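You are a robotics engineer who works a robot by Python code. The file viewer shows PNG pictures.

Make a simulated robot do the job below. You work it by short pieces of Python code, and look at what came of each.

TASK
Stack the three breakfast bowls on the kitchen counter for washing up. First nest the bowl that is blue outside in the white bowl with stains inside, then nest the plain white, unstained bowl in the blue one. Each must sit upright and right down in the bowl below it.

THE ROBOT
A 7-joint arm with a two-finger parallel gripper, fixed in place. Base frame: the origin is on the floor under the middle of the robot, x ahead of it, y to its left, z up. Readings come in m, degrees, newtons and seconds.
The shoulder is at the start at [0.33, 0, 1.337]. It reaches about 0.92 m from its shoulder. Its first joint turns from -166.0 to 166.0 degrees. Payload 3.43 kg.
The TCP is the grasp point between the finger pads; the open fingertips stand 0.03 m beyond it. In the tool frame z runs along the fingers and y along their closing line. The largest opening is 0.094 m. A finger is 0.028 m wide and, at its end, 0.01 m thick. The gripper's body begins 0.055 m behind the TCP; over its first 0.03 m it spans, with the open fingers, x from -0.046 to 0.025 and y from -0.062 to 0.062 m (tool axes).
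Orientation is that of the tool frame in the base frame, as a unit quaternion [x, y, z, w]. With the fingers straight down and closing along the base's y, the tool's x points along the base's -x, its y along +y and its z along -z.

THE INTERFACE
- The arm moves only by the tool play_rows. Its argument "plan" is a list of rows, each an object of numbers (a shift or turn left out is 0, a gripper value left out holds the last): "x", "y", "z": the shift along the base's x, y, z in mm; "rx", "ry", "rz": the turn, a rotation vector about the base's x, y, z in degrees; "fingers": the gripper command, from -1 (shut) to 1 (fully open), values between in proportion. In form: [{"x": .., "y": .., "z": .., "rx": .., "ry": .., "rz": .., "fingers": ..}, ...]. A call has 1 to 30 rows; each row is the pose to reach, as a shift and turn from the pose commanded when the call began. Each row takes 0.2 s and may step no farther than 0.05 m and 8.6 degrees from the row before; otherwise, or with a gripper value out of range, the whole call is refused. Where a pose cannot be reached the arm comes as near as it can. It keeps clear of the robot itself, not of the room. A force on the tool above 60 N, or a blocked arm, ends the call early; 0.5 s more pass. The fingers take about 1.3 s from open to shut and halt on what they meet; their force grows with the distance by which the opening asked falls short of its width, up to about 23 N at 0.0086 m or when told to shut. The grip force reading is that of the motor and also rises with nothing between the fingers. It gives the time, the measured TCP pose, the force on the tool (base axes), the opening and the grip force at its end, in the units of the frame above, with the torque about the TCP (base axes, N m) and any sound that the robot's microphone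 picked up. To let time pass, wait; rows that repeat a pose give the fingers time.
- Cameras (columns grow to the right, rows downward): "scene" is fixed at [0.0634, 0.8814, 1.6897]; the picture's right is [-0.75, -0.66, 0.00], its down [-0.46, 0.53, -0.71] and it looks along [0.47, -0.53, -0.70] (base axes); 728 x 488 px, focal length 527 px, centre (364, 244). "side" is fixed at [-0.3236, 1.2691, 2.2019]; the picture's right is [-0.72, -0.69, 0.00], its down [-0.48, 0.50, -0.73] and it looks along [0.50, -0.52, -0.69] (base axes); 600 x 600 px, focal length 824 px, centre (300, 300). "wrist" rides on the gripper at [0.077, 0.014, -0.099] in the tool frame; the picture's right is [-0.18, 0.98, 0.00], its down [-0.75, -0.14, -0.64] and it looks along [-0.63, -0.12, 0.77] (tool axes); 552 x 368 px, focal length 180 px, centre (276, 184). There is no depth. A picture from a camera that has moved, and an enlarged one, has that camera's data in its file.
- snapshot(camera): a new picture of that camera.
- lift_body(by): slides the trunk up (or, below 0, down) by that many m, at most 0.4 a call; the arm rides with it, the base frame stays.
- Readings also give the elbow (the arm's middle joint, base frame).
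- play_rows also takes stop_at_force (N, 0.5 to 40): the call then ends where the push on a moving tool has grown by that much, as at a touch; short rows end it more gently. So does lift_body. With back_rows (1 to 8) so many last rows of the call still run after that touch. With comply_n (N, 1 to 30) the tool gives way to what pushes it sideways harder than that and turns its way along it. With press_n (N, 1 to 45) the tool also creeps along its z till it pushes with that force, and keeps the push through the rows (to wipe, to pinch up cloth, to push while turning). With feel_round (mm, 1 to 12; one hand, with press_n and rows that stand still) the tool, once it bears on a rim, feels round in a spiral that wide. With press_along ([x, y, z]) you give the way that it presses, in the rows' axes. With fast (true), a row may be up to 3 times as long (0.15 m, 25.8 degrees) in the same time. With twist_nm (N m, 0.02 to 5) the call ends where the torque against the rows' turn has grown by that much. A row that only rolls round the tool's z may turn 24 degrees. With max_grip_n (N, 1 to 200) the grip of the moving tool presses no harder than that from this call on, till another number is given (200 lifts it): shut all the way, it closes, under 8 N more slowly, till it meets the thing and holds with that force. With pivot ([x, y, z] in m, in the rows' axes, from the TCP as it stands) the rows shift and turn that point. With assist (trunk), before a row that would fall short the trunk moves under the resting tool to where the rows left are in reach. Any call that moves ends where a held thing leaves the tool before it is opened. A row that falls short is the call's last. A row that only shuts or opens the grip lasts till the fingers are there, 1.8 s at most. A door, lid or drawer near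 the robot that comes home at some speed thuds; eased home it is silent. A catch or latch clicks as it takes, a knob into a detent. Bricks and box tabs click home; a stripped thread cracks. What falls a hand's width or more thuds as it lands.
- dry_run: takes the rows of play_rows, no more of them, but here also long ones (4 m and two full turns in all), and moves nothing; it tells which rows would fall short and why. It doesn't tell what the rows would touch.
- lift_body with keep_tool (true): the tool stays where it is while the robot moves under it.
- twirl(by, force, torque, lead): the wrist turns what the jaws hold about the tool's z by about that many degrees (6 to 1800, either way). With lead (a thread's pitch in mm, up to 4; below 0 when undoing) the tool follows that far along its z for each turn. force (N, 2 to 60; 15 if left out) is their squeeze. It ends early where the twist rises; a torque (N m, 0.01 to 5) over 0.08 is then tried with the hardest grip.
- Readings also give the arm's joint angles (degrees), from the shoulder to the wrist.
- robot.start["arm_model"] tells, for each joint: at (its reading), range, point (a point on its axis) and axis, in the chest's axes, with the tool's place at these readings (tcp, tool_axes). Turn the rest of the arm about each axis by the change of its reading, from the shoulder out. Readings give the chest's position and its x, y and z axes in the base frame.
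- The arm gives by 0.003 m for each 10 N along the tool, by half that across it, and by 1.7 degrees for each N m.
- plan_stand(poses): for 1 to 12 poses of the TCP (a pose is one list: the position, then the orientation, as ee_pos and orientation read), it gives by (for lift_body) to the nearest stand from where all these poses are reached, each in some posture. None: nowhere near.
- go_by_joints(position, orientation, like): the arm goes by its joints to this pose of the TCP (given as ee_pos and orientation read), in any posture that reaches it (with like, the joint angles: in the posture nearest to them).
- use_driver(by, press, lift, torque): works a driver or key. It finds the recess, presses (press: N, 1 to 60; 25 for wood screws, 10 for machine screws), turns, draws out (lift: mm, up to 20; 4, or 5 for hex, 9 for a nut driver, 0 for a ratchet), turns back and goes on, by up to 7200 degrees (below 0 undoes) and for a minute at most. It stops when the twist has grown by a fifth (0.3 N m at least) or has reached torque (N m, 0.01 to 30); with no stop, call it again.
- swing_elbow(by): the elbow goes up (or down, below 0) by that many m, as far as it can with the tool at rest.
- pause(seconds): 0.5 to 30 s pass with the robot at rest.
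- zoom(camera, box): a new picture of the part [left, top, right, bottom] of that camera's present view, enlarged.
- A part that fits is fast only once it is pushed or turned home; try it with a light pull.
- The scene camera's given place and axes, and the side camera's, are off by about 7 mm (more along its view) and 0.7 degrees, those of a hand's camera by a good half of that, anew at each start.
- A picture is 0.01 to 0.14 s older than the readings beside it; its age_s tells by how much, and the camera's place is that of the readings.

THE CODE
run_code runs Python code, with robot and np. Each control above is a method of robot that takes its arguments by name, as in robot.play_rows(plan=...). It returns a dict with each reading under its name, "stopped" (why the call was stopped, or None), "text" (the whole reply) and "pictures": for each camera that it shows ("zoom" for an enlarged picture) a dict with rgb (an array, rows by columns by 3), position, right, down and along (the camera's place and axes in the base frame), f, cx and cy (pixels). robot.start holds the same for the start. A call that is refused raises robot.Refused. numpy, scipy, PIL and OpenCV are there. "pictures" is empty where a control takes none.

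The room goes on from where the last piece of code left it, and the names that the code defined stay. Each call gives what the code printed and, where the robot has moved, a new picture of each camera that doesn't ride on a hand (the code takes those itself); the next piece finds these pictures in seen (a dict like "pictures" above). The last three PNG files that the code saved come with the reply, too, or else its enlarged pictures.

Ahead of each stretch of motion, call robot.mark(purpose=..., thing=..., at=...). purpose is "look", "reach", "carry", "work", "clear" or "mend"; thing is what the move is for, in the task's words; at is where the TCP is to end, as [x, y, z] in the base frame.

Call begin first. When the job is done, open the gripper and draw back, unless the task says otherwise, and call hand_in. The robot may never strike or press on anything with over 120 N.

Request:
begin()

```text
The code runs in /workdir/runs/start0.
time_s: 0.0
ee_pos: [0.2878, 0.3759, 1.2163]
orientation: [0.0, 1.0, -0.001, 0.001]
ft_force: [0.7, -0.3, -0.2]
moment: [0.07, -0.02, 0.0]
finger_gap: 0.094
finger_force: 0.0
joint angles: [-42.5, 82.6, -70.1, 114.5, -88.7, 111.1, -24.1]
elbow: [0.5784, 0.2779, 1.3034]
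trunk travel left (down, up): [-0.532, 0.078]
chest position: [0.3305, 0.0013, 1.3379]
chest axes: [[1.0, 0.0, -0.0001], [0.0, 1.0, -0.0001], [0.0001, 0.0001, 1.0]]
at 0 s; pictures: scene, side
```

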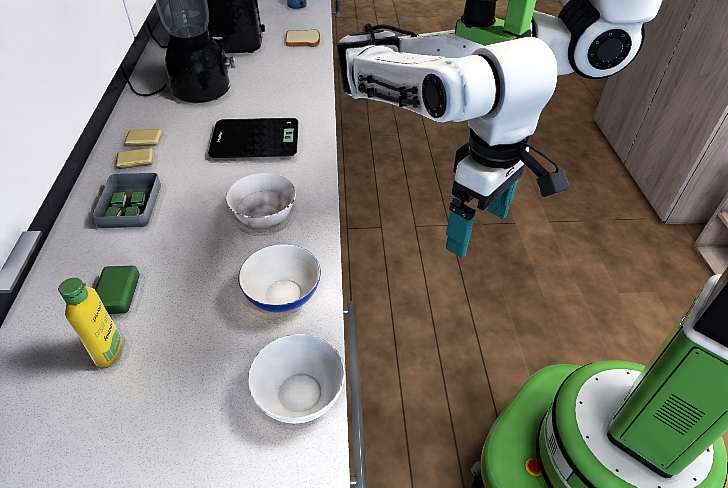

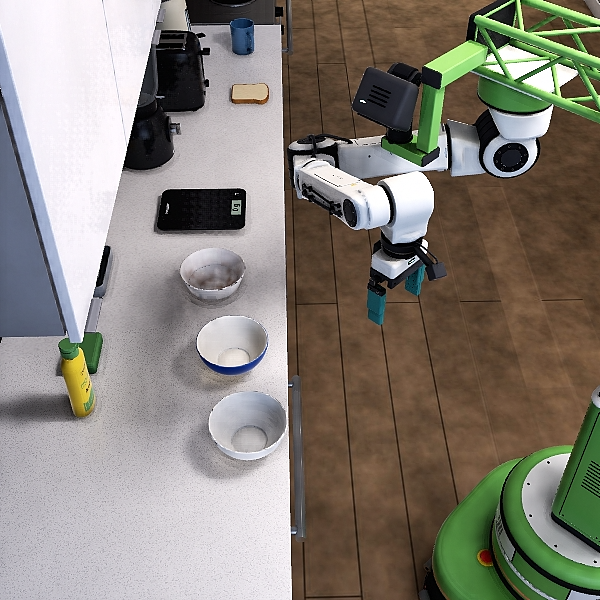

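```python
import json
from PIL import Image
s=robot.start
print({k:v for k,v in s.items() if k not in('pictures','text')})
for k,p in s['pictures'].items():
    print(k,{a:b for a,b in p.items() if a!='rgb'})
z1=robot.zoom(camera='scene',box=[200,160,360,320])
z2=robot.zoom(camera='scene',box=[215,290,375,450])
z3=robot.zoom(camera='side',box=[120,235,350,465])
for z in (z1,z2,z3):
    p=z['pictures']['zoom'];print(p['rgb'].shape,{a:b for a,b in p.items() if a!='rgb'})
```

```text
{'stopped': None, 'time_s': 0.0, 'ee_pos': [0.2878, 0.3759, 1.2163], 'orientation': [0.0, 1.0, -0.001, 0.001], 'ft_force': [0.7, -0.3, -0.2], 'moment': [0.07, -0.02, 0.0], 'finger_gap': 0.094, 'finger_force': 0.0, 'joint angles': [-42.5, 82.6, -70.1, 114.5, -88.7, 111.1, -24.1], 'elbow': [0.5784, 0.2779, 1.3034], 'trunk travel left (down, up)': [-0.532, 0.078], 'chest position': [0.3305, 0.0013, 1.3379], 'chest axes': [[1.0, 0.0, -0.0001], [0.0, 1.0, -0.0001], [0.0001, 0.0001, 1.0]], 'arm_model': {'at': [-42.45, 82.55, -70.14, 114.5, -88.66, 111.11, -24.08], 'range': [[-164.0, 164.0], [-66.0, 124.0], [-147.0, 147.0], [2.0, 147.0], [-164.0, 164.0], [-115.0, 115.0], [-172.0, 172.0]], 'point': [[-0.0002, -0.0002, 0.1003], [-0.0002, -0.0002, 0.0003], [0.0813, 0.0743, -0.0141], [0.2487, 0.2753, -0.0351], [0.1746, 0.3495, 0.0036], [-0.0423, 0.3757, 0.0842], [-0.0423, 0.3757, 0.0142]], 'axis': [[0.0001, 0.0001, -1.0], [0.675, -0.7378, 0.0], [0.7316, 0.6693, -0.1294], [0.3191, -0.1685, 0.9326], [-0.8516, 0.3809, 0.3602], [-0.4084, -0.9128, -0.0001], [0.0, 0.0001, -1.0]], 'slides': [False, False, False, False, False, False, False], 'tcp': [-0.0423, 0.3757, -0.1208], 'tool_axes': [[-1.0, 0.0004, 0.0], [0.0004, 1.0, 0.0001], [0.0, 0.0001, -1.0]]}}
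scene {'position': array([0.0634, 0.8814, 1.6897]), 'right': array([-0.752 , -0.6591,  0.    ]), 'down': array([-0.464 ,  0.5294, -0.7102]), 'along': array([ 0.4681, -0.5341, -0.704 ]), 'f': 526.7, 'cx': 364.0, 'cy': 244.0, 'age_s': 0.042}
wrist {'position': array([0.2109, 0.3904, 1.314 ]), 'right': array([1.850e-01, 9.827e-01, 2.000e-04]), 'down': array([ 0.7529, -0.1418,  0.6427]), 'along': array([ 0.6316, -0.1188, -0.7661]), 'f': 180.4, 'cx': 276.0, 'cy': 184.0, 'age_s': 0.041}
side {'position': array([-0.3236,  1.2691,  2.2019]), 'right': array([-0.7222, -0.6916,  0.    ]), 'down': array([-0.4755,  0.4966, -0.7262]), 'along': array([ 0.5022, -0.5245, -0.6875]), 'f': 824.2, 'cx': 300.0, 'cy': 300.0, 'age_s': 0.042}
(488, 728, 3) {'position': array([0.0634, 0.8814, 1.6897]), 'right': array([-0.752 , -0.6591,  0.    ]), 'down': array([-0.464 ,  0.5294, -0.7102]), 'along': array([ 0.4681, -0.5341, -0.704 ]), 'f': 1606.5, 'cx': 620.2, 'cy': 256.2, 'age_s': 0.042}
(488, 728, 3) {'position': array([0.0634, 0.8814, 1.6897]), 'right': array([-0.752 , -0.6591,  0.    ]), 'down': array([-0.464 ,  0.5294, -0.7102]), 'along': array([ 0.4681, -0.5341, -0.704 ]), 'f': 1606.5, 'cx': 574.5, 'cy': -140.3, 'age_s': 0.042}
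(600, 600, 3) {'position': array([-0.3236,  1.2691,  2.2019]), 'right': array([-0.7222, -0.6916,  0.    ]), 'down': array([-0.4755,  0.4966, -0.7262]), 'along': array([ 0.5022, -0.5245, -0.6875]), 'f': 2150.2, 'cx': 469.6, 'cy': 169.6, 'age_s': 0.042}
at 0 s; pictures: 002_zoom.png, 003_zoom.png, 004_zoom.png
```

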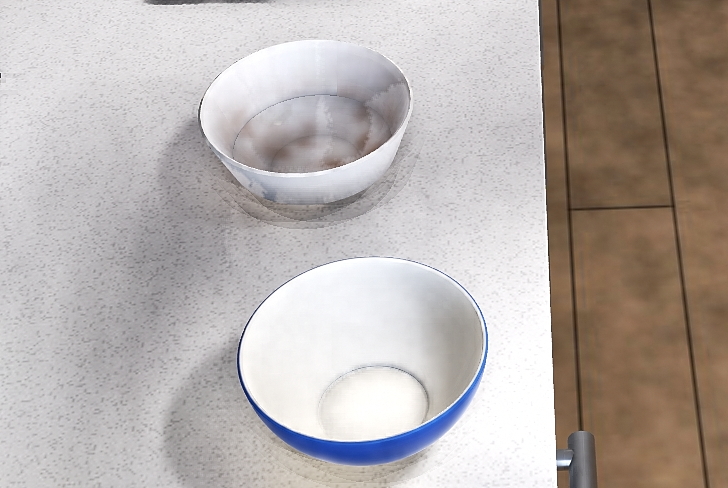

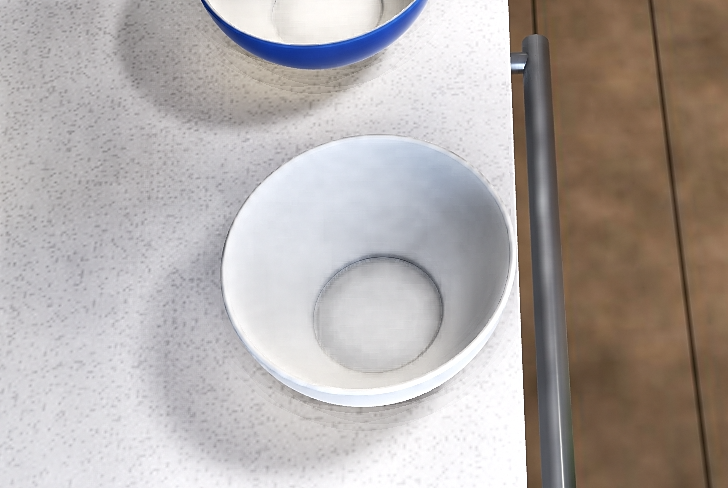

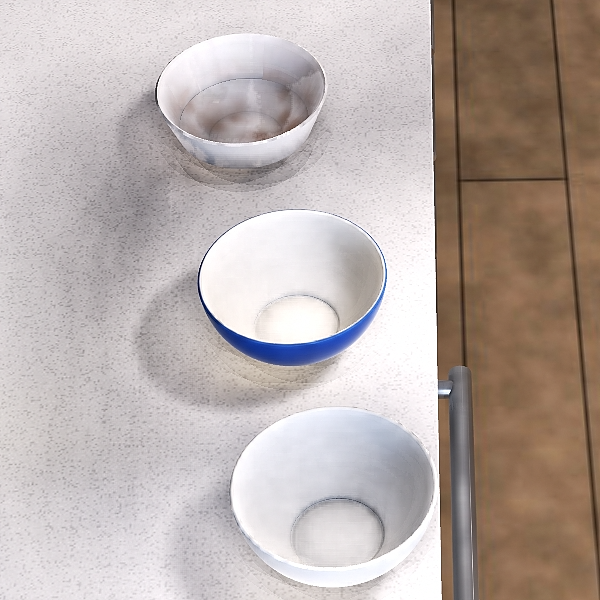

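```python
import cv2
Z={}
boxes={'sc':{'st':[215,165,305,235],'bl':[230,240,330,316],'wh':[235,328,355,430]},
 'sd':{'st':[172,240,252,315],'bl':[188,305,278,385],'wh':[200,382,296,470]}}
for c,cn in(('sc','scene'),('sd','side')):
    for b,bx in boxes[c].items():
        Z[c,b]=robot.zoom(camera=cn,box=bx)['pictures']['zoom']
w0=robot.snapshot(camera='wrist')['pictures']['wrist']
Image.fromarray(w0['rgb']).resize((1104,736),Image.LANCZOS).save('w.png')
Image.fromarray(np.vstack([Z['sc',b]['rgb'] for b in('st','bl','wh')])).save('a.png')
Image.fromarray(np.hstack([Z['sd',b]['rgb'] for b in('st','bl','wh')])).save('b.png')
```

```text
at 0 s; pictures: w.png, a.png, b.png
```

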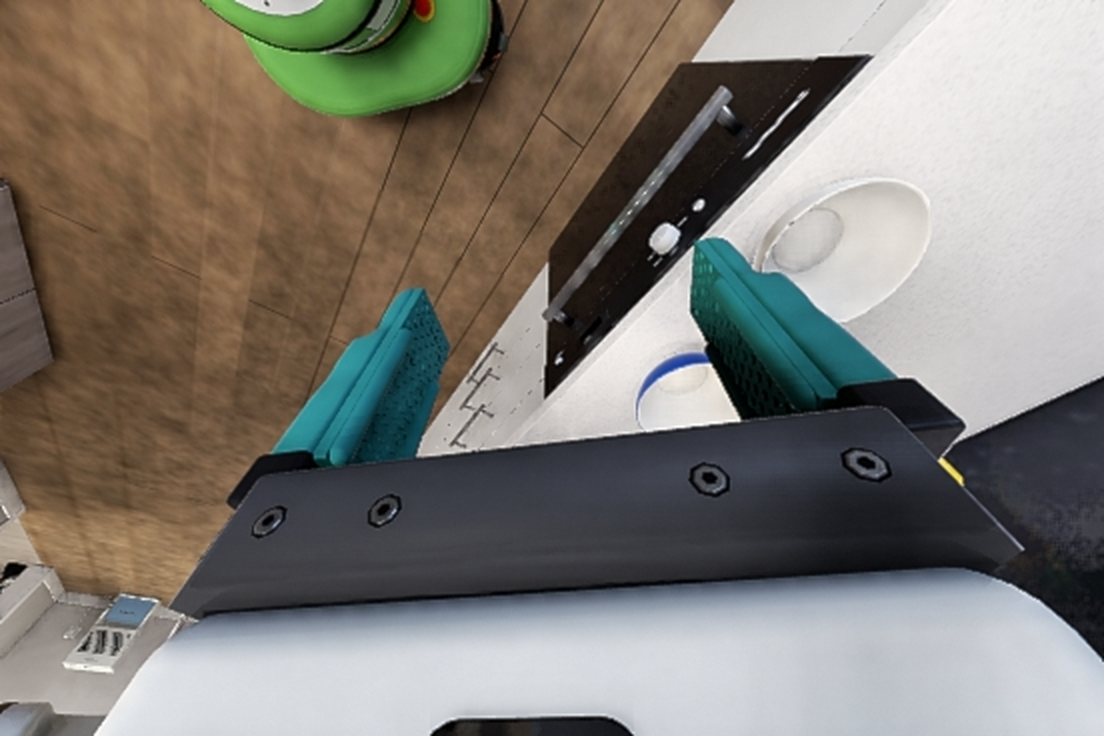

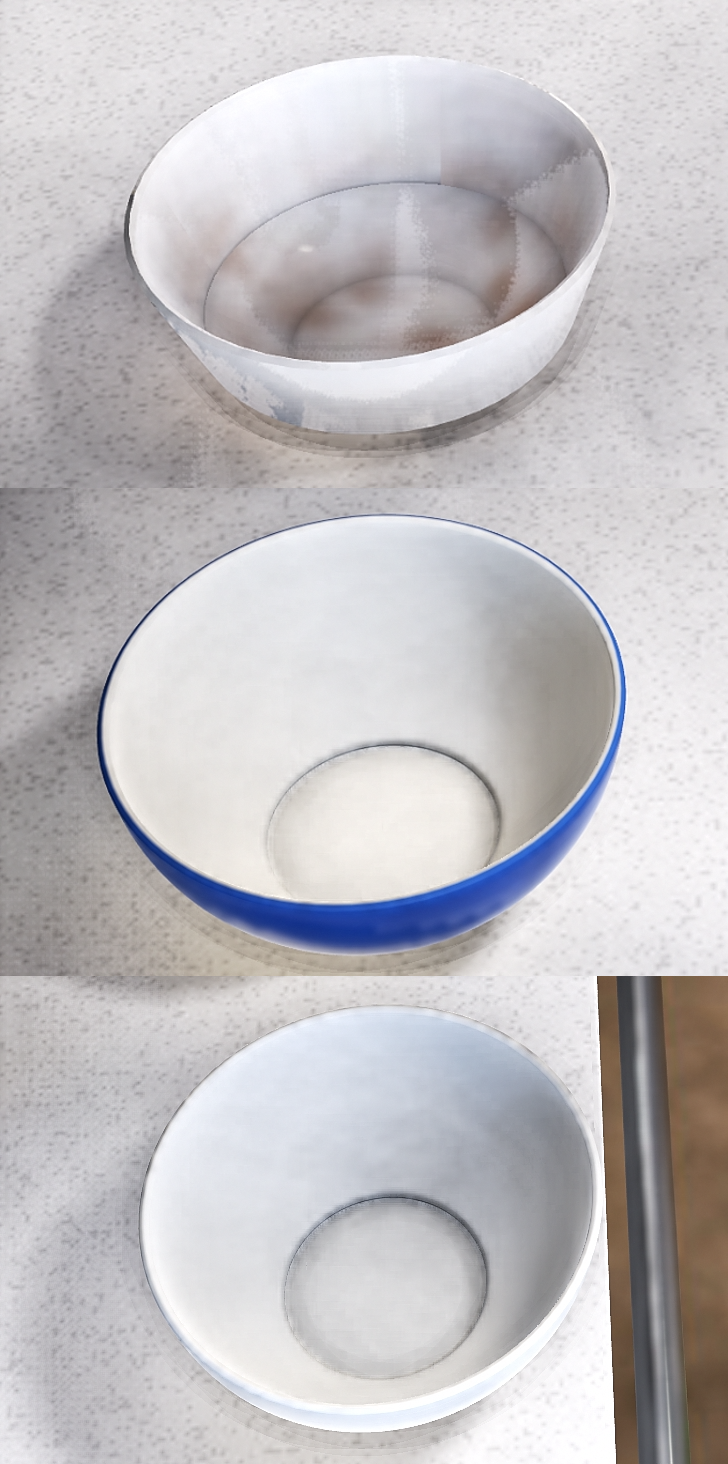

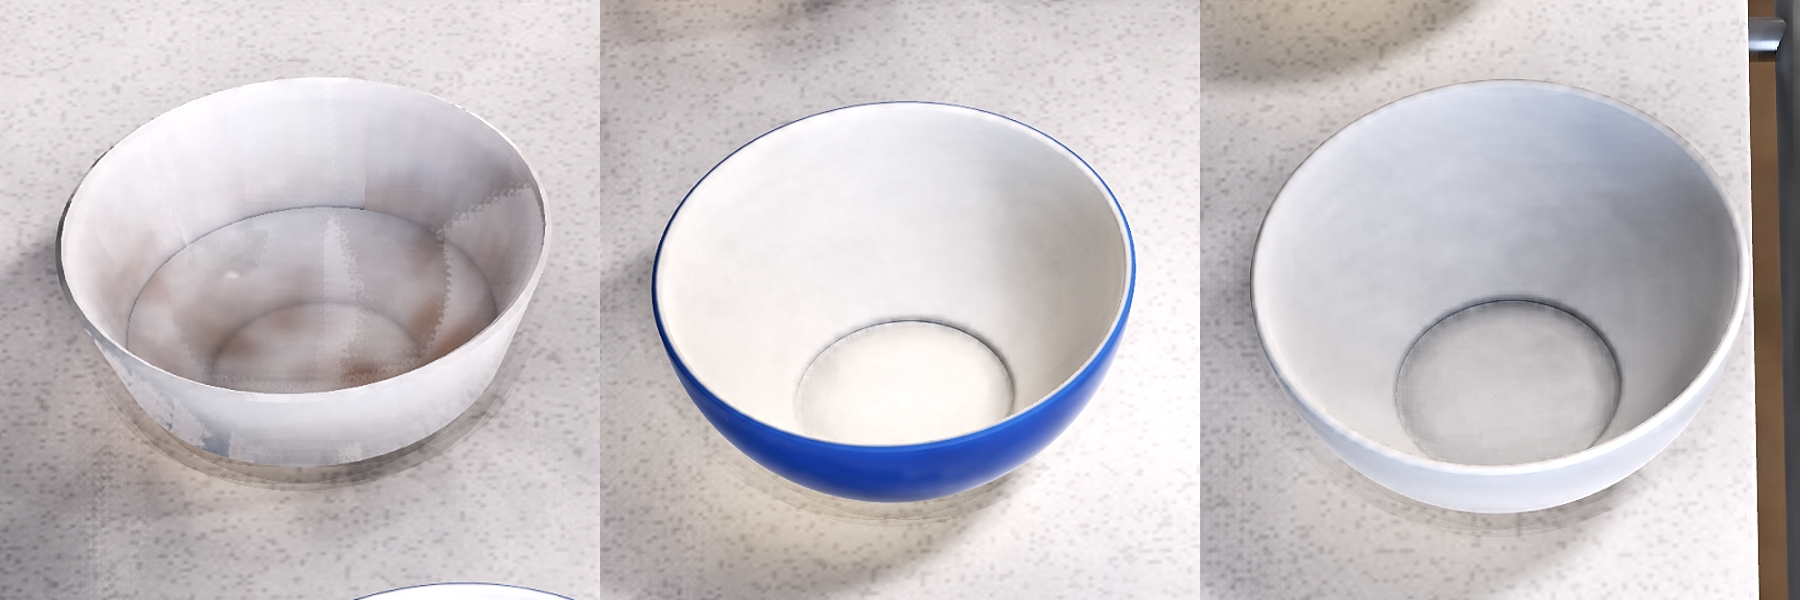

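```python
from scipy.optimize import least_squares
from scipy.spatial.transform import Rotation as R
def proj(p,X):
    d=np.atleast_2d(X)-p['position']
    zz=d@p['along']
    return np.c_[p['cx']+p['f']*(d@p['right'])/zz,p['cy']+p['f']*(d@p['down'])/zz]
def ray(p,uv):
    uv=np.atleast_2d(np.array(uv,float))
    return p['along']+np.outer((uv[:,0]-p['cx'])/p['f'],p['right'])+np.outer((uv[:,1]-p['cy'])/p['f'],p['down'])
def onz(p,uv,z):
    r=ray(p,uv);return p['position']+r*((z-p['position'][2])/r[:,2])[:,None]
P={('sc','st'):[(125,232),(150,172),(200,119),(270,80),(330,63),(400,55),(480,61),(550,88),(595,135),(614,190),(605,240),(570,285),(500,327),(420,357),(340,368),(260,360),(190,333),(145,287)],
('sc','bl'):[(97,250),(110,185),(150,124),(220,69),(300,37),(390,26),(480,39),(560,80),(610,145),(626,208),(600,290),(540,355),(450,402),(340,421),(240,406),(160,364),(110,305)],
('sc','wh'):[(139,245),(150,185),(185,120),(250,62),(330,34),(400,29),(480,47),(550,95),(595,170),(606,225),(590,305),(540,375),(460,423),(370,440),(280,428),(200,380),(155,315)],
('sd','st'):[(56,250),(75,185),(130,128),(220,88),(320,77),(410,88),(490,122),(540,175),(551,220),(535,285),(480,340),(400,385),(290,402),(200,392),(120,357),(72,305)],
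('sd','bl'):[(52,285),(70,220),(130,155),(210,115),(305,100),(400,115),(480,160),(525,220),(536,265),(515,340),(450,405),(370,440),(280,451),(190,440),(110,395),(62,335)],
('sd','wh'):[(50,290),(70,210),(130,135),(210,93),(305,79),(400,95),(480,140),(535,210),(550,270),(530,350),(470,420),(380,462),(290,476),(190,460),(110,410),(62,345)]}
def circ(p,uv,z):
    X=onz(p,uv,z)[:,:2]
    A=np.c_[2*X,np.ones(len(X))];c=np.linalg.lstsq(A,(X**2).sum(1),rcond=None)[0]
    r=np.sqrt(c[2]+c[0]**2+c[1]**2)
    return np.r_[c[:2],r,np.std(np.linalg.norm(X-c[:2],axis=1))]
np.set_printoptions(precision=4,suppress=True)
for b in('st','bl','wh'):
    for z in(0.9,0.95,1.0,1.05):
        print(b,z,circ(Z['sc',b],P['sc',b],z),circ(Z['sd',b],P['sd',b],z))
wz=robot.zoom(camera='wrist',box=[300,70,500,230])['pictures']['zoom']
```

```text
st 0.9 [0.8799 0.3165 0.082  0.001 ] [0.8542 0.342  0.0788 0.0006]
st 0.95 [0.8282 0.3523 0.0768 0.0009] [0.809  0.3776 0.0758 0.0006]
st 1.0 [0.7765 0.388  0.0716 0.0009] [0.7637 0.4132 0.0728 0.0005]
st 1.05 [0.7248 0.4238 0.0664 0.0008] [0.7185 0.4488 0.0698 0.0005]
bl 0.9 [0.6612 0.4569 0.0827 0.0006] [0.6451 0.4716 0.0791 0.0005]
bl 0.95 [0.6233 0.4838 0.0774 0.0006] [0.6079 0.5022 0.0761 0.0005]
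bl 1.0 [0.5855 0.5107 0.0722 0.0005] [0.5707 0.5329 0.0731 0.0005]
bl 1.05 [0.5476 0.5375 0.067  0.0005] [0.5335 0.5635 0.07   0.0004]
wh 0.9 [0.4665 0.5947 0.0831 0.0016] [0.4595 0.6009 0.0793 0.0008]
wh 0.95 [0.441  0.6128 0.0779 0.0015] [0.4294 0.6266 0.0762 0.0007]
wh 1.0 [0.4155 0.631  0.0726 0.0014] [0.3993 0.6523 0.0732 0.0007]
wh 1.05 [0.3899 0.6491 0.0673 0.0013] [0.3692 0.6779 0.0701 0.0007]
at 0 s; pictures: 012_zoom.png
```

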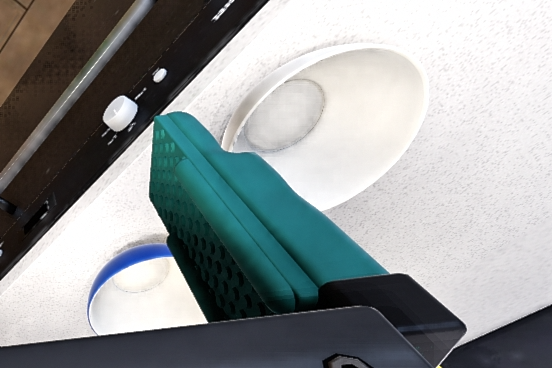

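```python
wzw=robot.zoom(camera='wrist',box=[365,80,480,170])['pictures']['zoom']
wzb=robot.zoom(camera='wrist',box=[305,160,400,225])['pictures']['zoom']
gs=robot.zoom(camera='scene',box=[420,150,580,270])['pictures']['zoom']
gd=robot.zoom(camera='side',box=[345,225,455,335])['pictures']['zoom']
Image.fromarray(np.vstack([wzw['rgb'],wzb['rgb']])).resize((1104,1472),Image.LANCZOS).save('a.png')
def mark(p,X,im=None,col=(255,0,0),sc=1):
    im=p['rgb'].copy() if im is None else im
    for u in proj(p,X): cv2.circle(im,(int(round(u[0]*sc)),int(round(u[1]*sc))),2,col,-1)
    return im
tcp=np.array(s['ee_pos']);Rt=R.from_quat(s['orientation'])
pts=np.array([[x,y,0.03] for x in(-.014,.014) for y in(-.057,-.047,.047,.057)])
Xf=tcp+Rt.apply(pts)
for nm,g in(('b.png',gs),('c.png',gd)):
    im=cv2.resize(g['rgb'],None,fx=2,fy=2,interpolation=cv2.INTER_CUBIC)
    Image.fromarray(mark(g,Xf,im,sc=2)).save(nm)
    print(proj(g,Xf)*2)
print(Xf)
```

```text
[[692.0534 479.2301]
 [662.4434 507.1127]
 [362.4224 789.6317]
 [327.9995 822.0465]
 [830.3615 548.3898]
 [801.2192 577.2521]
 [505.5374 870.093 ]
 [471.5658 903.7382]]
[[ 732.1524  628.4427]
 [ 695.0936  657.5317]
 [ 333.7272  941.1843]
 [ 293.8426  972.4915]
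 [ 865.1058  706.9001]
 [ 828.1649  736.5378]
 [ 467.822  1025.6422]
 [ 428.0363 1057.5624]]
[[0.3019 0.3188 1.1864]
 [0.3019 0.3288 1.1864]
 [0.3019 0.4228 1.1862]
 [0.3019 0.4328 1.1862]
 [0.2739 0.3188 1.1864]
 [0.2739 0.3288 1.1864]
 [0.2739 0.4228 1.1862]
 [0.2739 0.4328 1.1862]]
at 0 s; pictures: a.png, b.png, c.png
```

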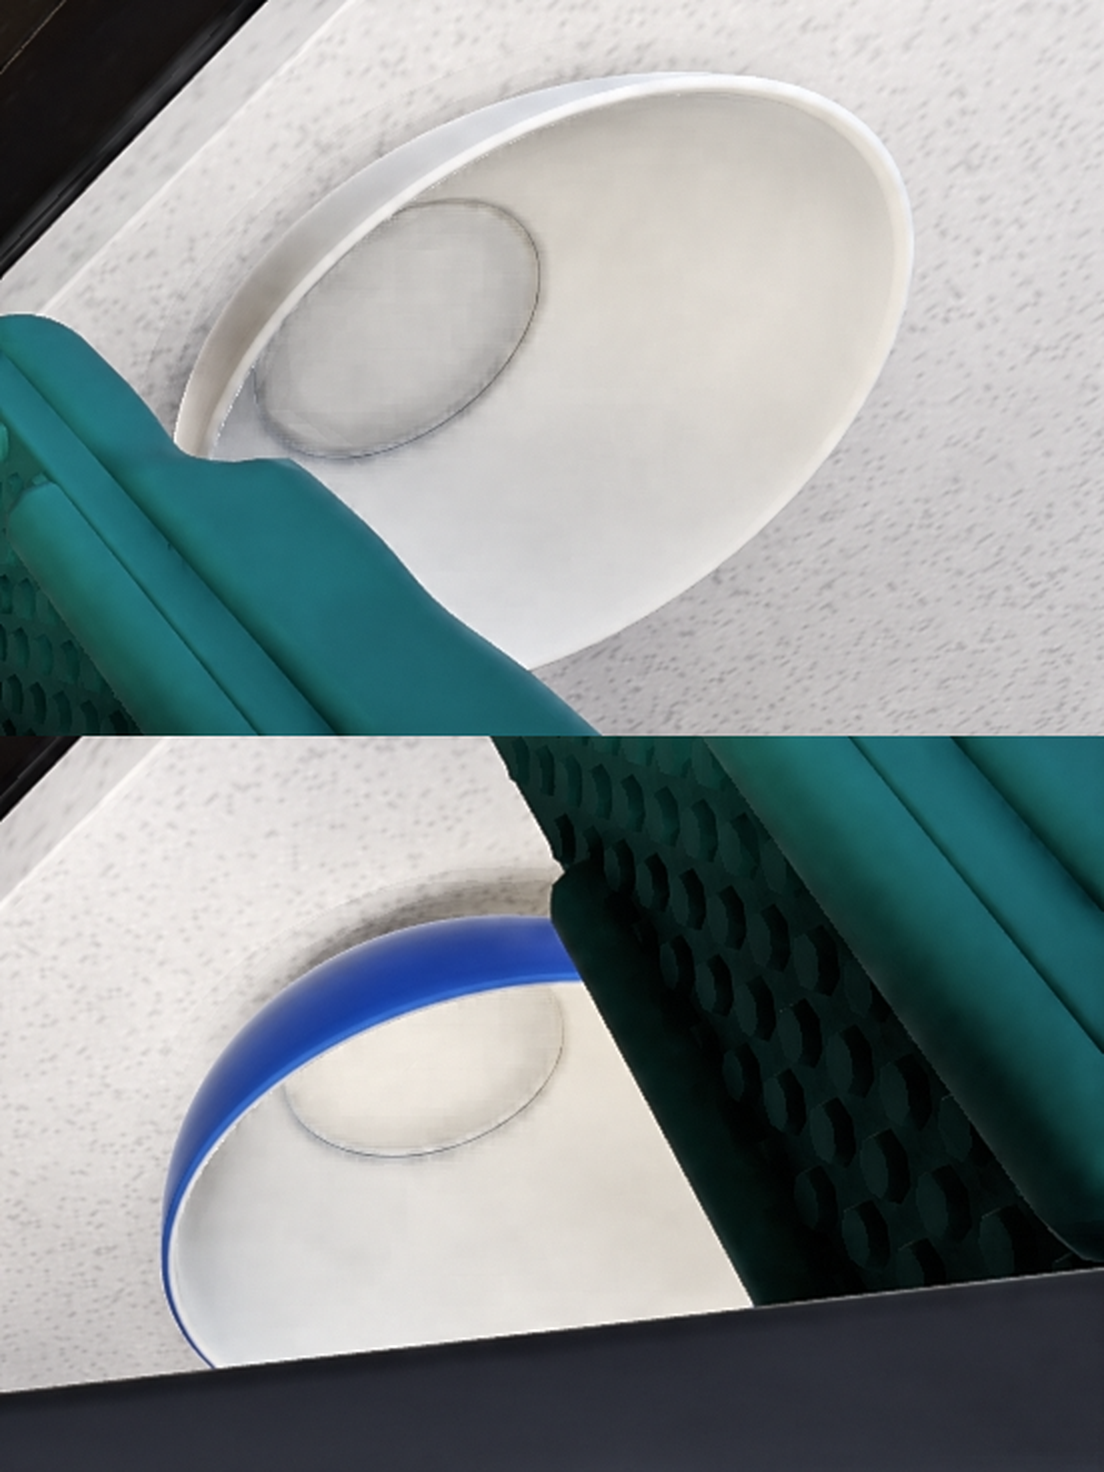

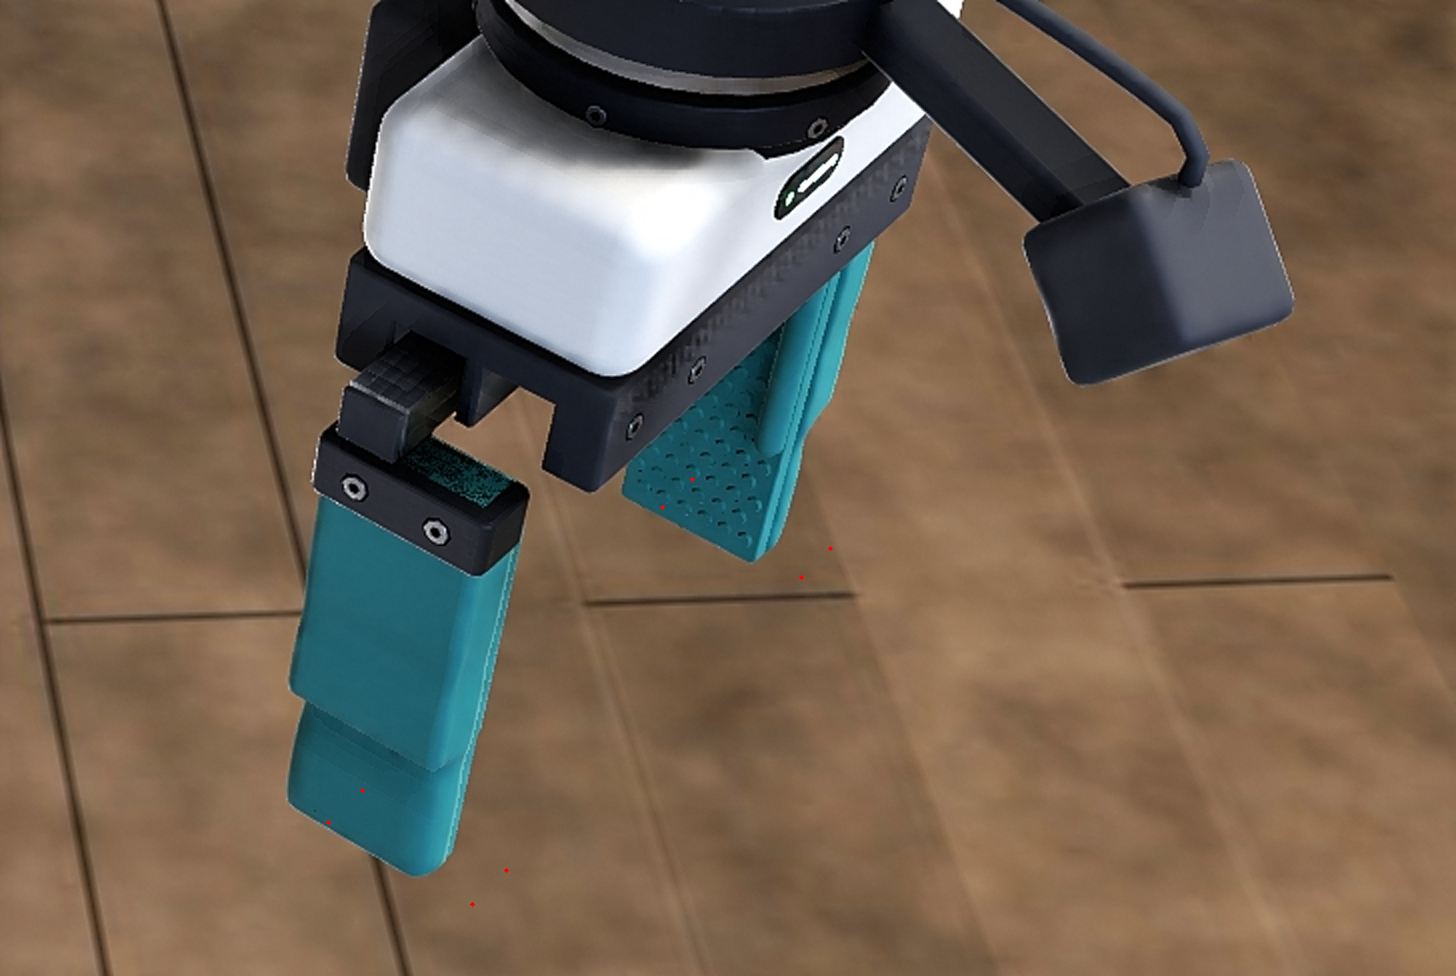

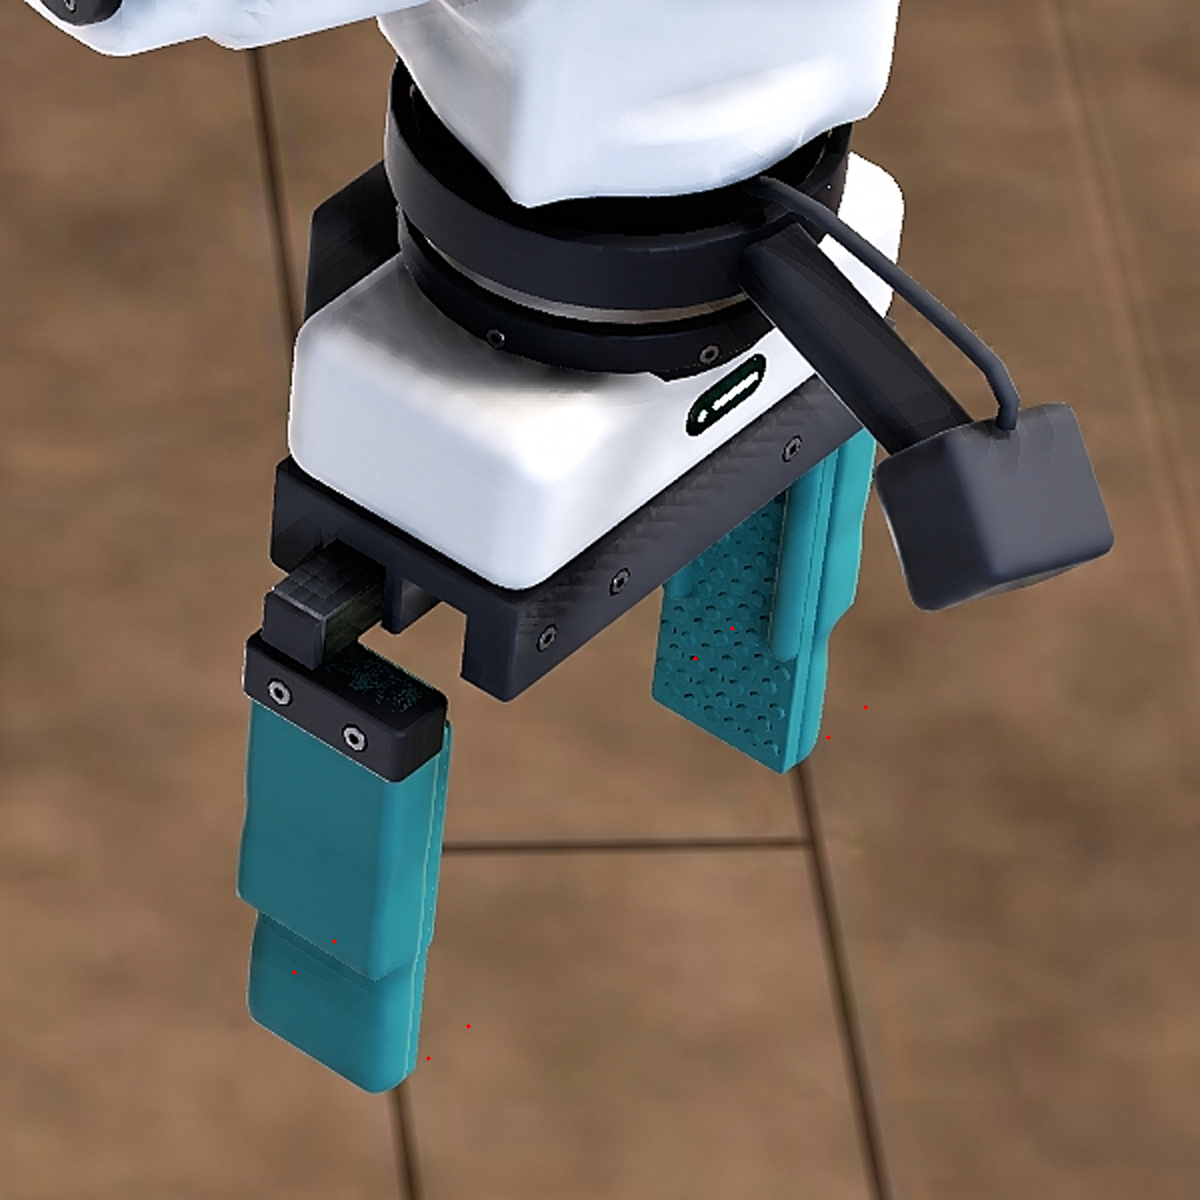

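```python
def corr(p,e):
    q=dict(p);Rr=R.from_rotvec(e[3:6])
    q['position']=p['position']+e[:3]
    for k in('right','down','along'): q[k]=Rr.apply(p[k])
    return q
h=lambda L:np.array(L,float)/2
obsC=[] # (cam, pic, circle, uv)
for (c,b),uv in P.items(): obsC.append((c,Z[c,b],b,np.array(uv,float)))
obsC+=[('w0',wzw,'wh',h([(205,450),(230,385),(280,305),(350,235),(430,175),(530,122),(620,90),(720,74),(800,85),(870,130),(905,190),(914,250),(900,330),(860,420),(800,495),(720,567),(620,632),(530,669)])),
('w0',wzb,'bl',h([(215,631),(180,590),(163,530),(175,480),(215,405),(290,325),(380,272),(480,243),(570,235)])),
('w0',wzw,'whb',h([(255,380),(275,432),(345,458),(420,440),(490,385),(530,320),(540,265),(520,218),(465,200),(410,204)])),
('w0',wzb,'blb',h([(287,355),(320,400),(390,421),(460,408),(520,375),(558,325),(562,285)])),
('sc',Z['sc','wh'],'whb',2*h([(285,315),(300,270),(340,233),(390,220),(440,232),(478,265),(487,305),(470,355),(430,390),(380,402),(330,392),(295,360)])),
('sd',Z['sd','wh'],'whb',2*h([(196,390),(215,342),(260,308),(310,299),(365,310),(405,342),(421,385),(412,420),(395,447),(215,445)])),
('sc',Z['sc','bl'],'blb',2*h([(267,360),(285,305),(335,269),(395,256),(455,270),(492,305),(499,335),(490,372),(280,400)])),
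('sd',Z['sd','bl'],'blb',2*h([(196,405),(215,360),(260,328),(310,320),(365,332),(403,362),(414,395)])),
('sc',Z['sc','st'],'stm',2*h([(204,320),(220,265),(270,220),(340,190),(410,182),(480,194),(540,230),(565,272)])),
('sd',Z['sd','st'],'stm',2*h([(127,340),(145,290),(195,243),(260,215),(325,206),(400,218),(465,255),(495,305)])),
('sc',Z['sc','st'],'stb',2*h([(293,345),(310,310),(350,284),(410,274),(465,288),(495,318)])),
('sd',Z['sd','st'],'stb',2*h([(212,380),(230,338),(275,311),(325,303),(380,316),(415,348)]))]
Xa=tcp+Rt.apply([0,-.047,.03]);Xb=tcp+Rt.apply([0,.056,.03])
obsP=[('sc',gs,Xa,h((687.5,528.5))),('sc',gs,Xb,h((355,843))),('sd',gd,Xa,h((717,735.5))),('sd',gd,Xb,h((313,1056)))]
cams=['sc','sd','w0'];sig={'sc':(.005,.5),'sd':(.005,.5),'w0':(.003,.3)}
B=['st','bl','wh'];C=['st','bl','wh','stm','stb','blb','whb']
def unpack(v):
    e={c:v[6*i:6*i+6] for i,c in enumerate(cams)};o=6*len(cams)
    xy={b:v[o+2*i:o+2*i+2] for i,b in enumerate(B)};o+=6
    zr={c:v[o+2*i:o+2*i+2] for i,c in enumerate(C)}
    return e,xy,zr
def res(v):
    e,xy,zr=unpack(v);r=[]
    for c in cams: r+=list(e[c][:3]/sig[c][0])+list(e[c][3:]/np.radians(sig[c][1]))
    for c,p,k,uv in obsC:
        X=onz(corr(p,e[c]),uv,zr[k][0])
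        r+=list((np.linalg.norm(X[:,:2]-xy[k[:2]],axis=1)-zr[k][1])/0.001)
    for c,p,X,uv in obsP:
        q=corr(p,e[c]);d=(X-q['position'])@q['along']
        r+=list((proj(q,X)[0]-uv)*d/q['f']/0.001)
    return np.array(r)
v0=np.r_[np.zeros(18),.8,.38,.6,.5,.42,.63,.97,.074,.98,.074,.98,.074,.94,.06,.92,.03,.92,.03,.92,.03]
sol=least_squares(res,v0,x_scale=0.01)
e,xy,zr=unpack(sol.x);print(e,xy,zr,np.std(sol.fun),sep='\n')
sd=np.sqrt(np.diag(np.linalg.inv(sol.jac.T@sol.jac)));print(unpack(sd))
```

```text
{'sc': array([-0.0048,  0.0057,  0.0121, -0.0004,  0.0184,  0.0041]), 'sd': array([ 0.0055, -0.0079, -0.0029, -0.0037,  0.0012, -0.0034]), 'w0': array([ 0.0056,  0.0002, -0.0018, -0.0025,  0.0027, -0.0003])}
{'st': array([0.7972, 0.3711]), 'bl': array([0.5827, 0.5084]), 'wh': array([0.4086, 0.6308])}
{'st': array([0.9629, 0.0748]), 'bl': array([0.9842, 0.0739]), 'wh': array([0.9862, 0.0741]), 'stm': array([0.9246, 0.0566]), 'stb': array([0.9059, 0.0323]), 'blb': array([0.9264, 0.034 ]), 'whb': array([0.929, 0.034])}
0.7166004704771058
({'sc': array([0.0021, 0.0025, 0.0024, 0.0026, 0.0026, 0.0035]), 'sd': array([0.0037, 0.0038, 0.0039, 0.0023, 0.0024, 0.0034]), 'w0': array([0.0017, 0.0022, 0.0022, 0.003 , 0.0034, 0.0046])}, {'st': array([0.0077, 0.0059]), 'bl': array([0.0029, 0.0022]), 'wh': array([0.002 , 0.0017])}, {'st': array([0.0082, 0.0007]), 'bl': array([0.0039, 0.0004]), 'wh': array([0.0032, 0.0004]), 'stm': array([0.0086, 0.0007]), 'stb': array([0.0088, 0.0007]), 'blb': array([0.0042, 0.0004]), 'whb': array([0.0035, 0.0002])})
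at 0 s; pictures: none, as the robot has not moved
```

```python
def bluemask(rgb):
    a=rgb.astype(int);return ((a[...,2]-a[...,0])>35).astype(np.uint8)
sil=[]
for c,p in(('sc',Z['sc','bl']),('sd',Z['sd','bl']),('w0',wzb)):
    m=bluemask(p['rgb'])
    if c=='w0':
        m[:,272:]=0
        cols=range(90,270,8);pts=[(x,np.where(m[:,x])[0].min()-.5) for x in cols if m[:,x].any()]
    else:
        xs=np.where(m.any(0))[0]
        if c=='sd': m[540:]=0
        pts=[(x,np.where(m[:,x])[0].max()+.5) for x in range(xs.min()+8,xs.max()-8,10) if m[:,x].any()]
    sil.append((c,p,np.array(pts)))
ds=np.linspace(0,0.062,125)
# for each silhouette ray: distance to the axis at each depth -> upper bound of the radius
env={}
for c,p,uv in sil:
    q=corr(p,e[c])
    D=np.array([np.linalg.norm(onz(q,uv,zr['bl'][0]-d)[:,:2]-xy['bl'],axis=1) for d in ds])
    env[c]=D.min(1)
for i in range(0,125,8): print(round(ds[i]*1000),[round(env[c][i]*1000,1) for c in env])
for c in('sc','sd'):
    q=corr(Z[c,'bl'],e[c]);print(c,xy['bl'],circ(q,P[c,'bl'],zr['bl'][0]))
    q=corr(Z[c,'st'],e[c])
    for z in(0.965,0.975,0.985): print(z,circ(q,P[c,'st'],z))
```

```text
0 [np.float64(74.2), np.float64(74.3), np.float64(80.3)]
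4 [np.float64(73.5), np.float64(73.7), np.float64(77.8)]
8 [np.float64(72.4), np.float64(72.4), np.float64(75.5)]
12 [np.float64(71.4), np.float64(71.2), np.float64(73.3)]
16 [np.float64(70.2), np.float64(69.8), np.float64(71.3)]
20 [np.float64(68.9), np.float64(68.5), np.float64(69.5)]
24 [np.float64(67.4), np.float64(66.9), np.float64(67.8)]
28 [np.float64(65.1), np.float64(65.0), np.float64(65.6)]
32 [np.float64(62.5), np.float64(62.8), np.float64(63.0)]
36 [np.float64(60.0), np.float64(60.2), np.float64(60.4)]
40 [np.float64(57.1), np.float64(57.2), np.float64(57.1)]
44 [np.float64(54.1), np.float64(53.9), np.float64(53.6)]
48 [np.float64(51.1), np.float64(50.6), np.float64(50.1)]
52 [np.float64(48.0), np.float64(47.2), np.float64(46.6)]
56 [np.float64(44.9), np.float64(43.7), np.float64(43.1)]
60 [np.float64(41.8), np.float64(40.1), np.float64(39.6)]
sc [0.5827 0.5084] [0.5828 0.5084 0.0736 0.0003]
0.965 [0.795  0.3724 0.0744 0.0011]
0.975 [0.785  0.3794 0.0734 0.0011]
0.985 [0.775  0.3864 0.0724 0.0011]
sd [0.5827 0.5084] [0.583  0.5084 0.074  0.0005]
0.965 [0.7954 0.3726 0.0749 0.0005]
0.975 [0.7864 0.3798 0.0743 0.0005]
0.985 [0.7773 0.387  0.0737 0.0005]
at 0 s; pictures: none, as the robot has not moved
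```

```python
az=np.radians(-125);U=np.array([np.cos(az),np.sin(az),0]);ZZ=np.array([0,0,1.])
def tool_rot(th,U=U):
    th=np.radians(th)
    z=-np.cos(th)*ZZ-np.sin(th)*U;y=-U*np.cos(th)+ZZ*np.sin(th)
    return R.from_matrix(np.c_[np.cross(y,z),y,z])
def grasp_pose(c,zrim,dg,th=14,r=0.072):
    Rg=tool_rot(th);rim=np.r_[c,zrim]+U*r
    return rim+Rg.apply([0,0,dg-0.03]),Rg
cur={'p':np.array(s['ee_pos']),'R':R.from_quat(s['orientation']),'f':1.0}
fg=lambda gap:2*gap/0.094-1
def rows_from(ps,Rs,fs=None):
    out=[]
    for i,(p,Rr) in enumerate(zip(ps,Rs)):
        d=(p-cur['p'])*1000;rv=np.degrees((Rr*cur['R'].inv()).as_rotvec())
        row=dict(x=d[0],y=d[1],z=d[2],rx=rv[0],ry=rv[1],rz=rv[2])
        if fs is not None: row['fingers']=fs[i]
        out.append({k:round(float(v),3) for k,v in row.items()})
    return out
def bez(ctrl,t):
    c=[np.array(x,float) for x in ctrl]
    while len(c)>1: c=[(1-t)*a+t*b for a,b in zip(c[:-1],c[1:])]
    return c[0]
def path(ctrl,R1,n,f1=None,rot_span=(0,1)):
    ctrl=[cur['p']]+list(ctrl)
    tt=np.linspace(0,1,400);pp=np.array([bez(ctrl,t) for t in tt])
    L=np.r_[0,np.cumsum(np.linalg.norm(np.diff(pp,axis=0),axis=1))]
    u=np.arange(1,n+1)/n;sm=0.35*u+0.65*(3*u**2-2*u**3)
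    ps=[np.array([np.interp(a*L[-1],L,pp[:,k]) for k in range(3)]) for a in sm]
    rv=(R1*cur['R'].inv()).as_rotvec()
    w=np.clip((sm-rot_span[0])/(rot_span[1]-rot_span[0]),0,1)
    Rs=[R.from_rotvec(rv*a)*cur['R'] for a in w]
    fs=None if f1 is None else [cur['f']+(f1-cur['f'])*a for a in sm]
    return ps,Rs,fs
def show(r):
    print({k:r[k] for k in r if k not in('pictures','text')})
def play(ps,Rs,fs=None,**kw):
    global last
    r=robot.play_rows(plan=rows_from(ps,Rs,fs),**kw);last=r
    if r['stopped'] is None: cur['p'],cur['R']=ps[-1],Rs[-1]
    else: cur['p'],cur['R']=np.array(r['ee_pos']),R.from_quat(r['orientation'])
    if fs is not None: cur['f']=fs[-1]
    print(r['text']);return r
pg,Rg=grasp_pose(xy['bl'],zr['bl'][0],0.014)
pre=pg-Rg.apply([0,0,0.055]);print(pg,pre,Rg.as_quat())
ps,Rs,fs=path([pre-Rg.apply([0,0,0.11]),pre],Rg,10,fg(0.04),rot_span=(0,.95))
print(robot.dry_run(plan=rows_from(ps,Rs,fs))['text'])
poses=[]
for b,zz in(('bl',.985),('bl',1.09),('st',1.09),('st',.99),('wh',.985),('wh',1.1)):
    p_,R_=grasp_pose(xy[b],zz,0.014);poses.append(list(p_)+list(R_.as_quat()))
print(robot.plan_stand(poses=[[float(a) for a in q] for q in poses])['text'])
print(np.array(ps))
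```

```text
[0.5392 0.4463 0.9997] [0.5315 0.4354 1.0531] [0.2985 0.9466 0.1162 0.0366]
every row is in reach
by: 0.0
[[0.3038 0.3786 1.2122]
 [0.3291 0.3829 1.2052]
 [0.361  0.3886 1.1951]
 [0.3969 0.3953 1.1816]
 [0.4337 0.4029 1.1645]
 [0.4684 0.411  1.1435]
 [0.4973 0.419  1.119 ]
 [0.5175 0.4263 1.0928]
 [0.528  0.432  1.0691]
 [0.5315 0.4354 1.0531]]
at 0 s; pictures: scene, side
```

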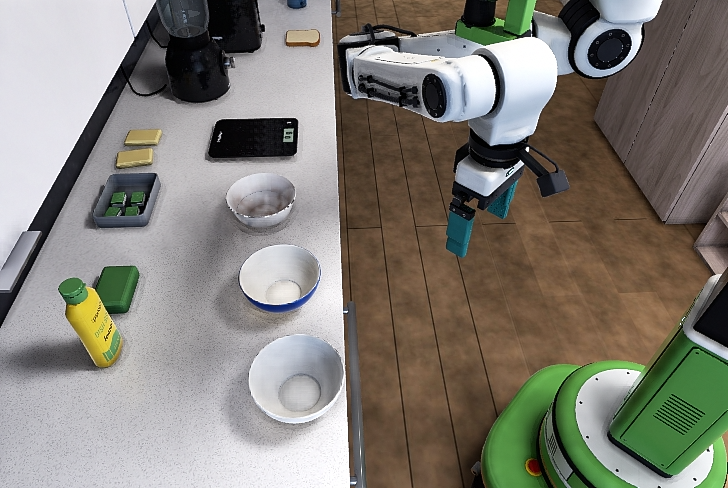

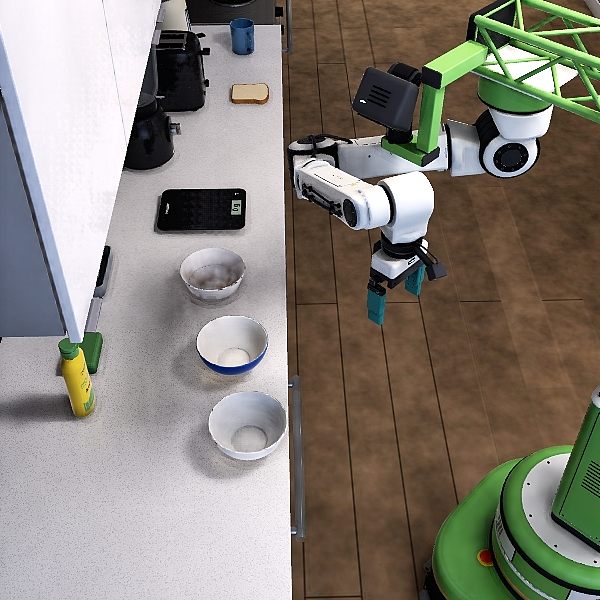

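```python
robot.mark(purpose='reach',thing='bowl that is blue outside',at=[float(a) for a in pg])
r=play(ps,Rs,fs)
w1=robot.snapshot(camera='wrist')['pictures']['wrist']
Image.fromarray(w1['rgb']).resize((1104,736),Image.LANCZOS).save('w.png')
r1=r
```

```text
time_s: 2.9
ee_pos: [0.5316, 0.4359, 1.0527]
orientation: [0.298, 0.947, 0.116, 0.035]
ft_force: [0.1, -0.2, -0.6]
moment: [-0.02, 0.0, -0.01]
finger_gap: 0.0401
finger_force: 0.1
joint angles: [-12.3, 79.8, -92.6, 104.8, -112.8, 83.5, -27.0]
elbow: [0.6762, 0.1162, 1.2725]
joints allow a turn about the tool's z of: [220.0, -150.0]
trunk travel left (down, up): [-0.532, 0.078]
chest position: [0.331, 0.0002, 1.3389]
chest axes: [[1.0, 0.0, -0.0002], [0.0, 1.0, -0.0001], [0.0002, 0.0001, 1.0]]
at 3 s; pictures: scene, side, w.png
```

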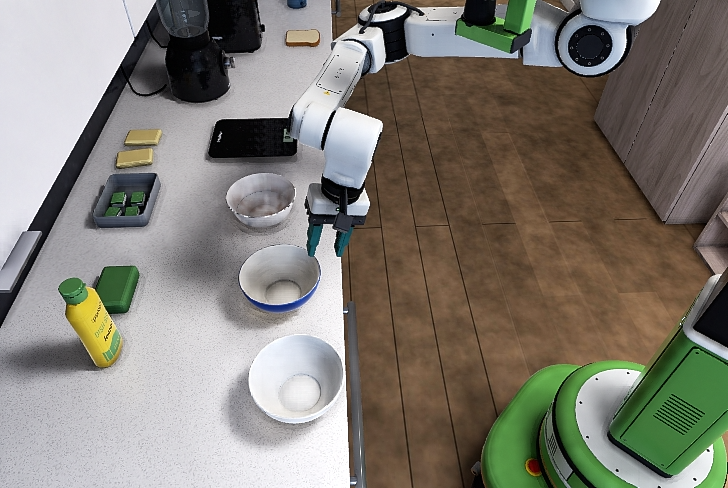

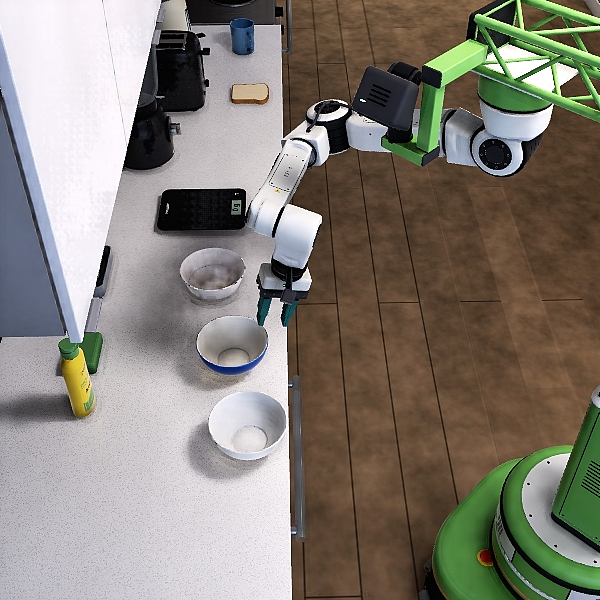

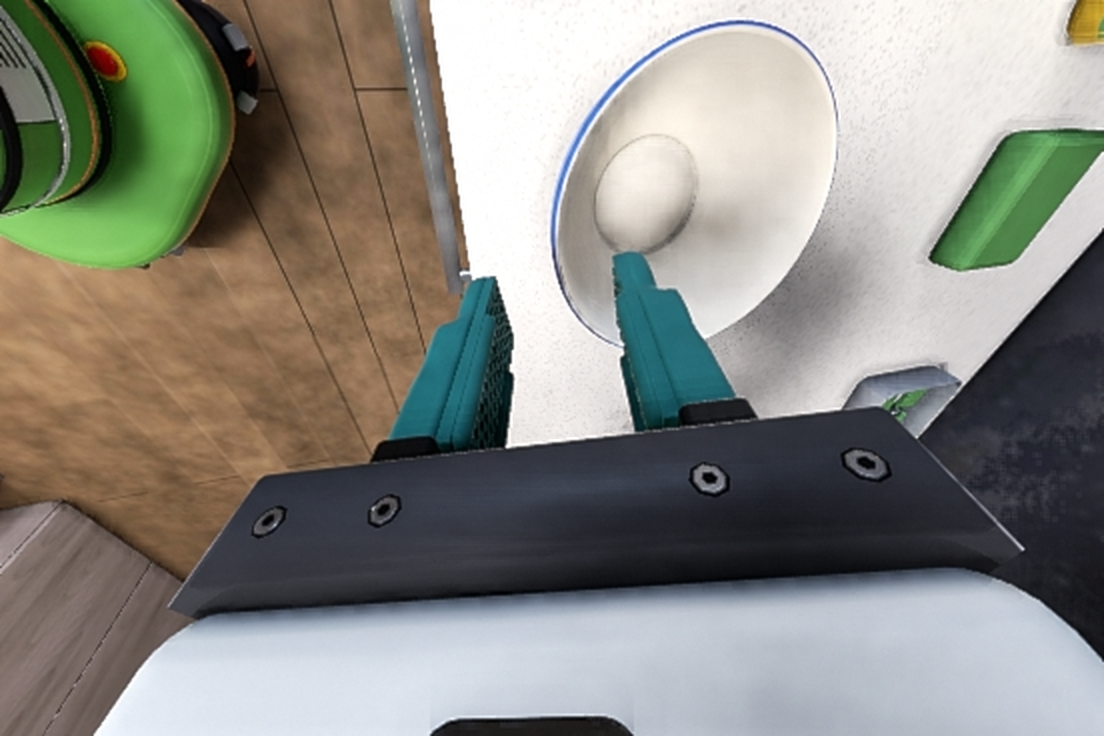

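```python
wz1=robot.zoom(camera='wrist',box=[225,0,435,185])['pictures']['zoom']
gs1=robot.zoom(camera='scene',box=[270,195,390,285])['pictures']['zoom']
gd1=robot.zoom(camera='side',box=[225,260,325,360])['pictures']['zoom']
def pose(r): return np.array(r['ee_pos']),R.from_quat(r['orientation'])
def fpts(r,gap=None):
    t,Rr=pose(r);g=(r['finger_gap'] if gap is None else gap)/2
    return t+Rr.apply([[x,y,.03] for x in(.0135,-.0135) for y in(-g,g)])
def ring(c,z,rad,n=36):
    a=np.arange(n)*2*np.pi/n;return np.c_[c[0]+rad*np.cos(a),c[1]+rad*np.sin(a),np.full(n,z)]
def up(p,sc=2): return cv2.resize(p['rgb'],None,fx=sc,fy=sc,interpolation=cv2.INTER_CUBIC)
for nm,g,ee in(('a.png',wz1,np.zeros(6)),('b.png',gs1,e['sc']),('c.png',gd1,e['sd'])):
    q=corr(g,ee);im=mark(q,fpts(r1),up(g),sc=2);im=mark(q,ring(xy['bl'],*zr['bl']),im,(0,200,0),2)
    Image.fromarray(im).save(nm);print(proj(q,fpts(r1))*2)
```

```text
[[228.0455 590.9387]
 [430.3848 556.2807]
 [262.2566 698.1655]
 [443.4069 670.6299]]
[[790.7958 667.1814]
 [552.81   665.2603]
 [758.6658 552.628 ]
 [524.8702 549.081 ]]
[[683.8054 799.5146]
 [453.8017 791.1622]
 [654.571  689.3476]
 [427.0075 680.2771]]
at 3 s; pictures: a.png, b.png, c.png
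```

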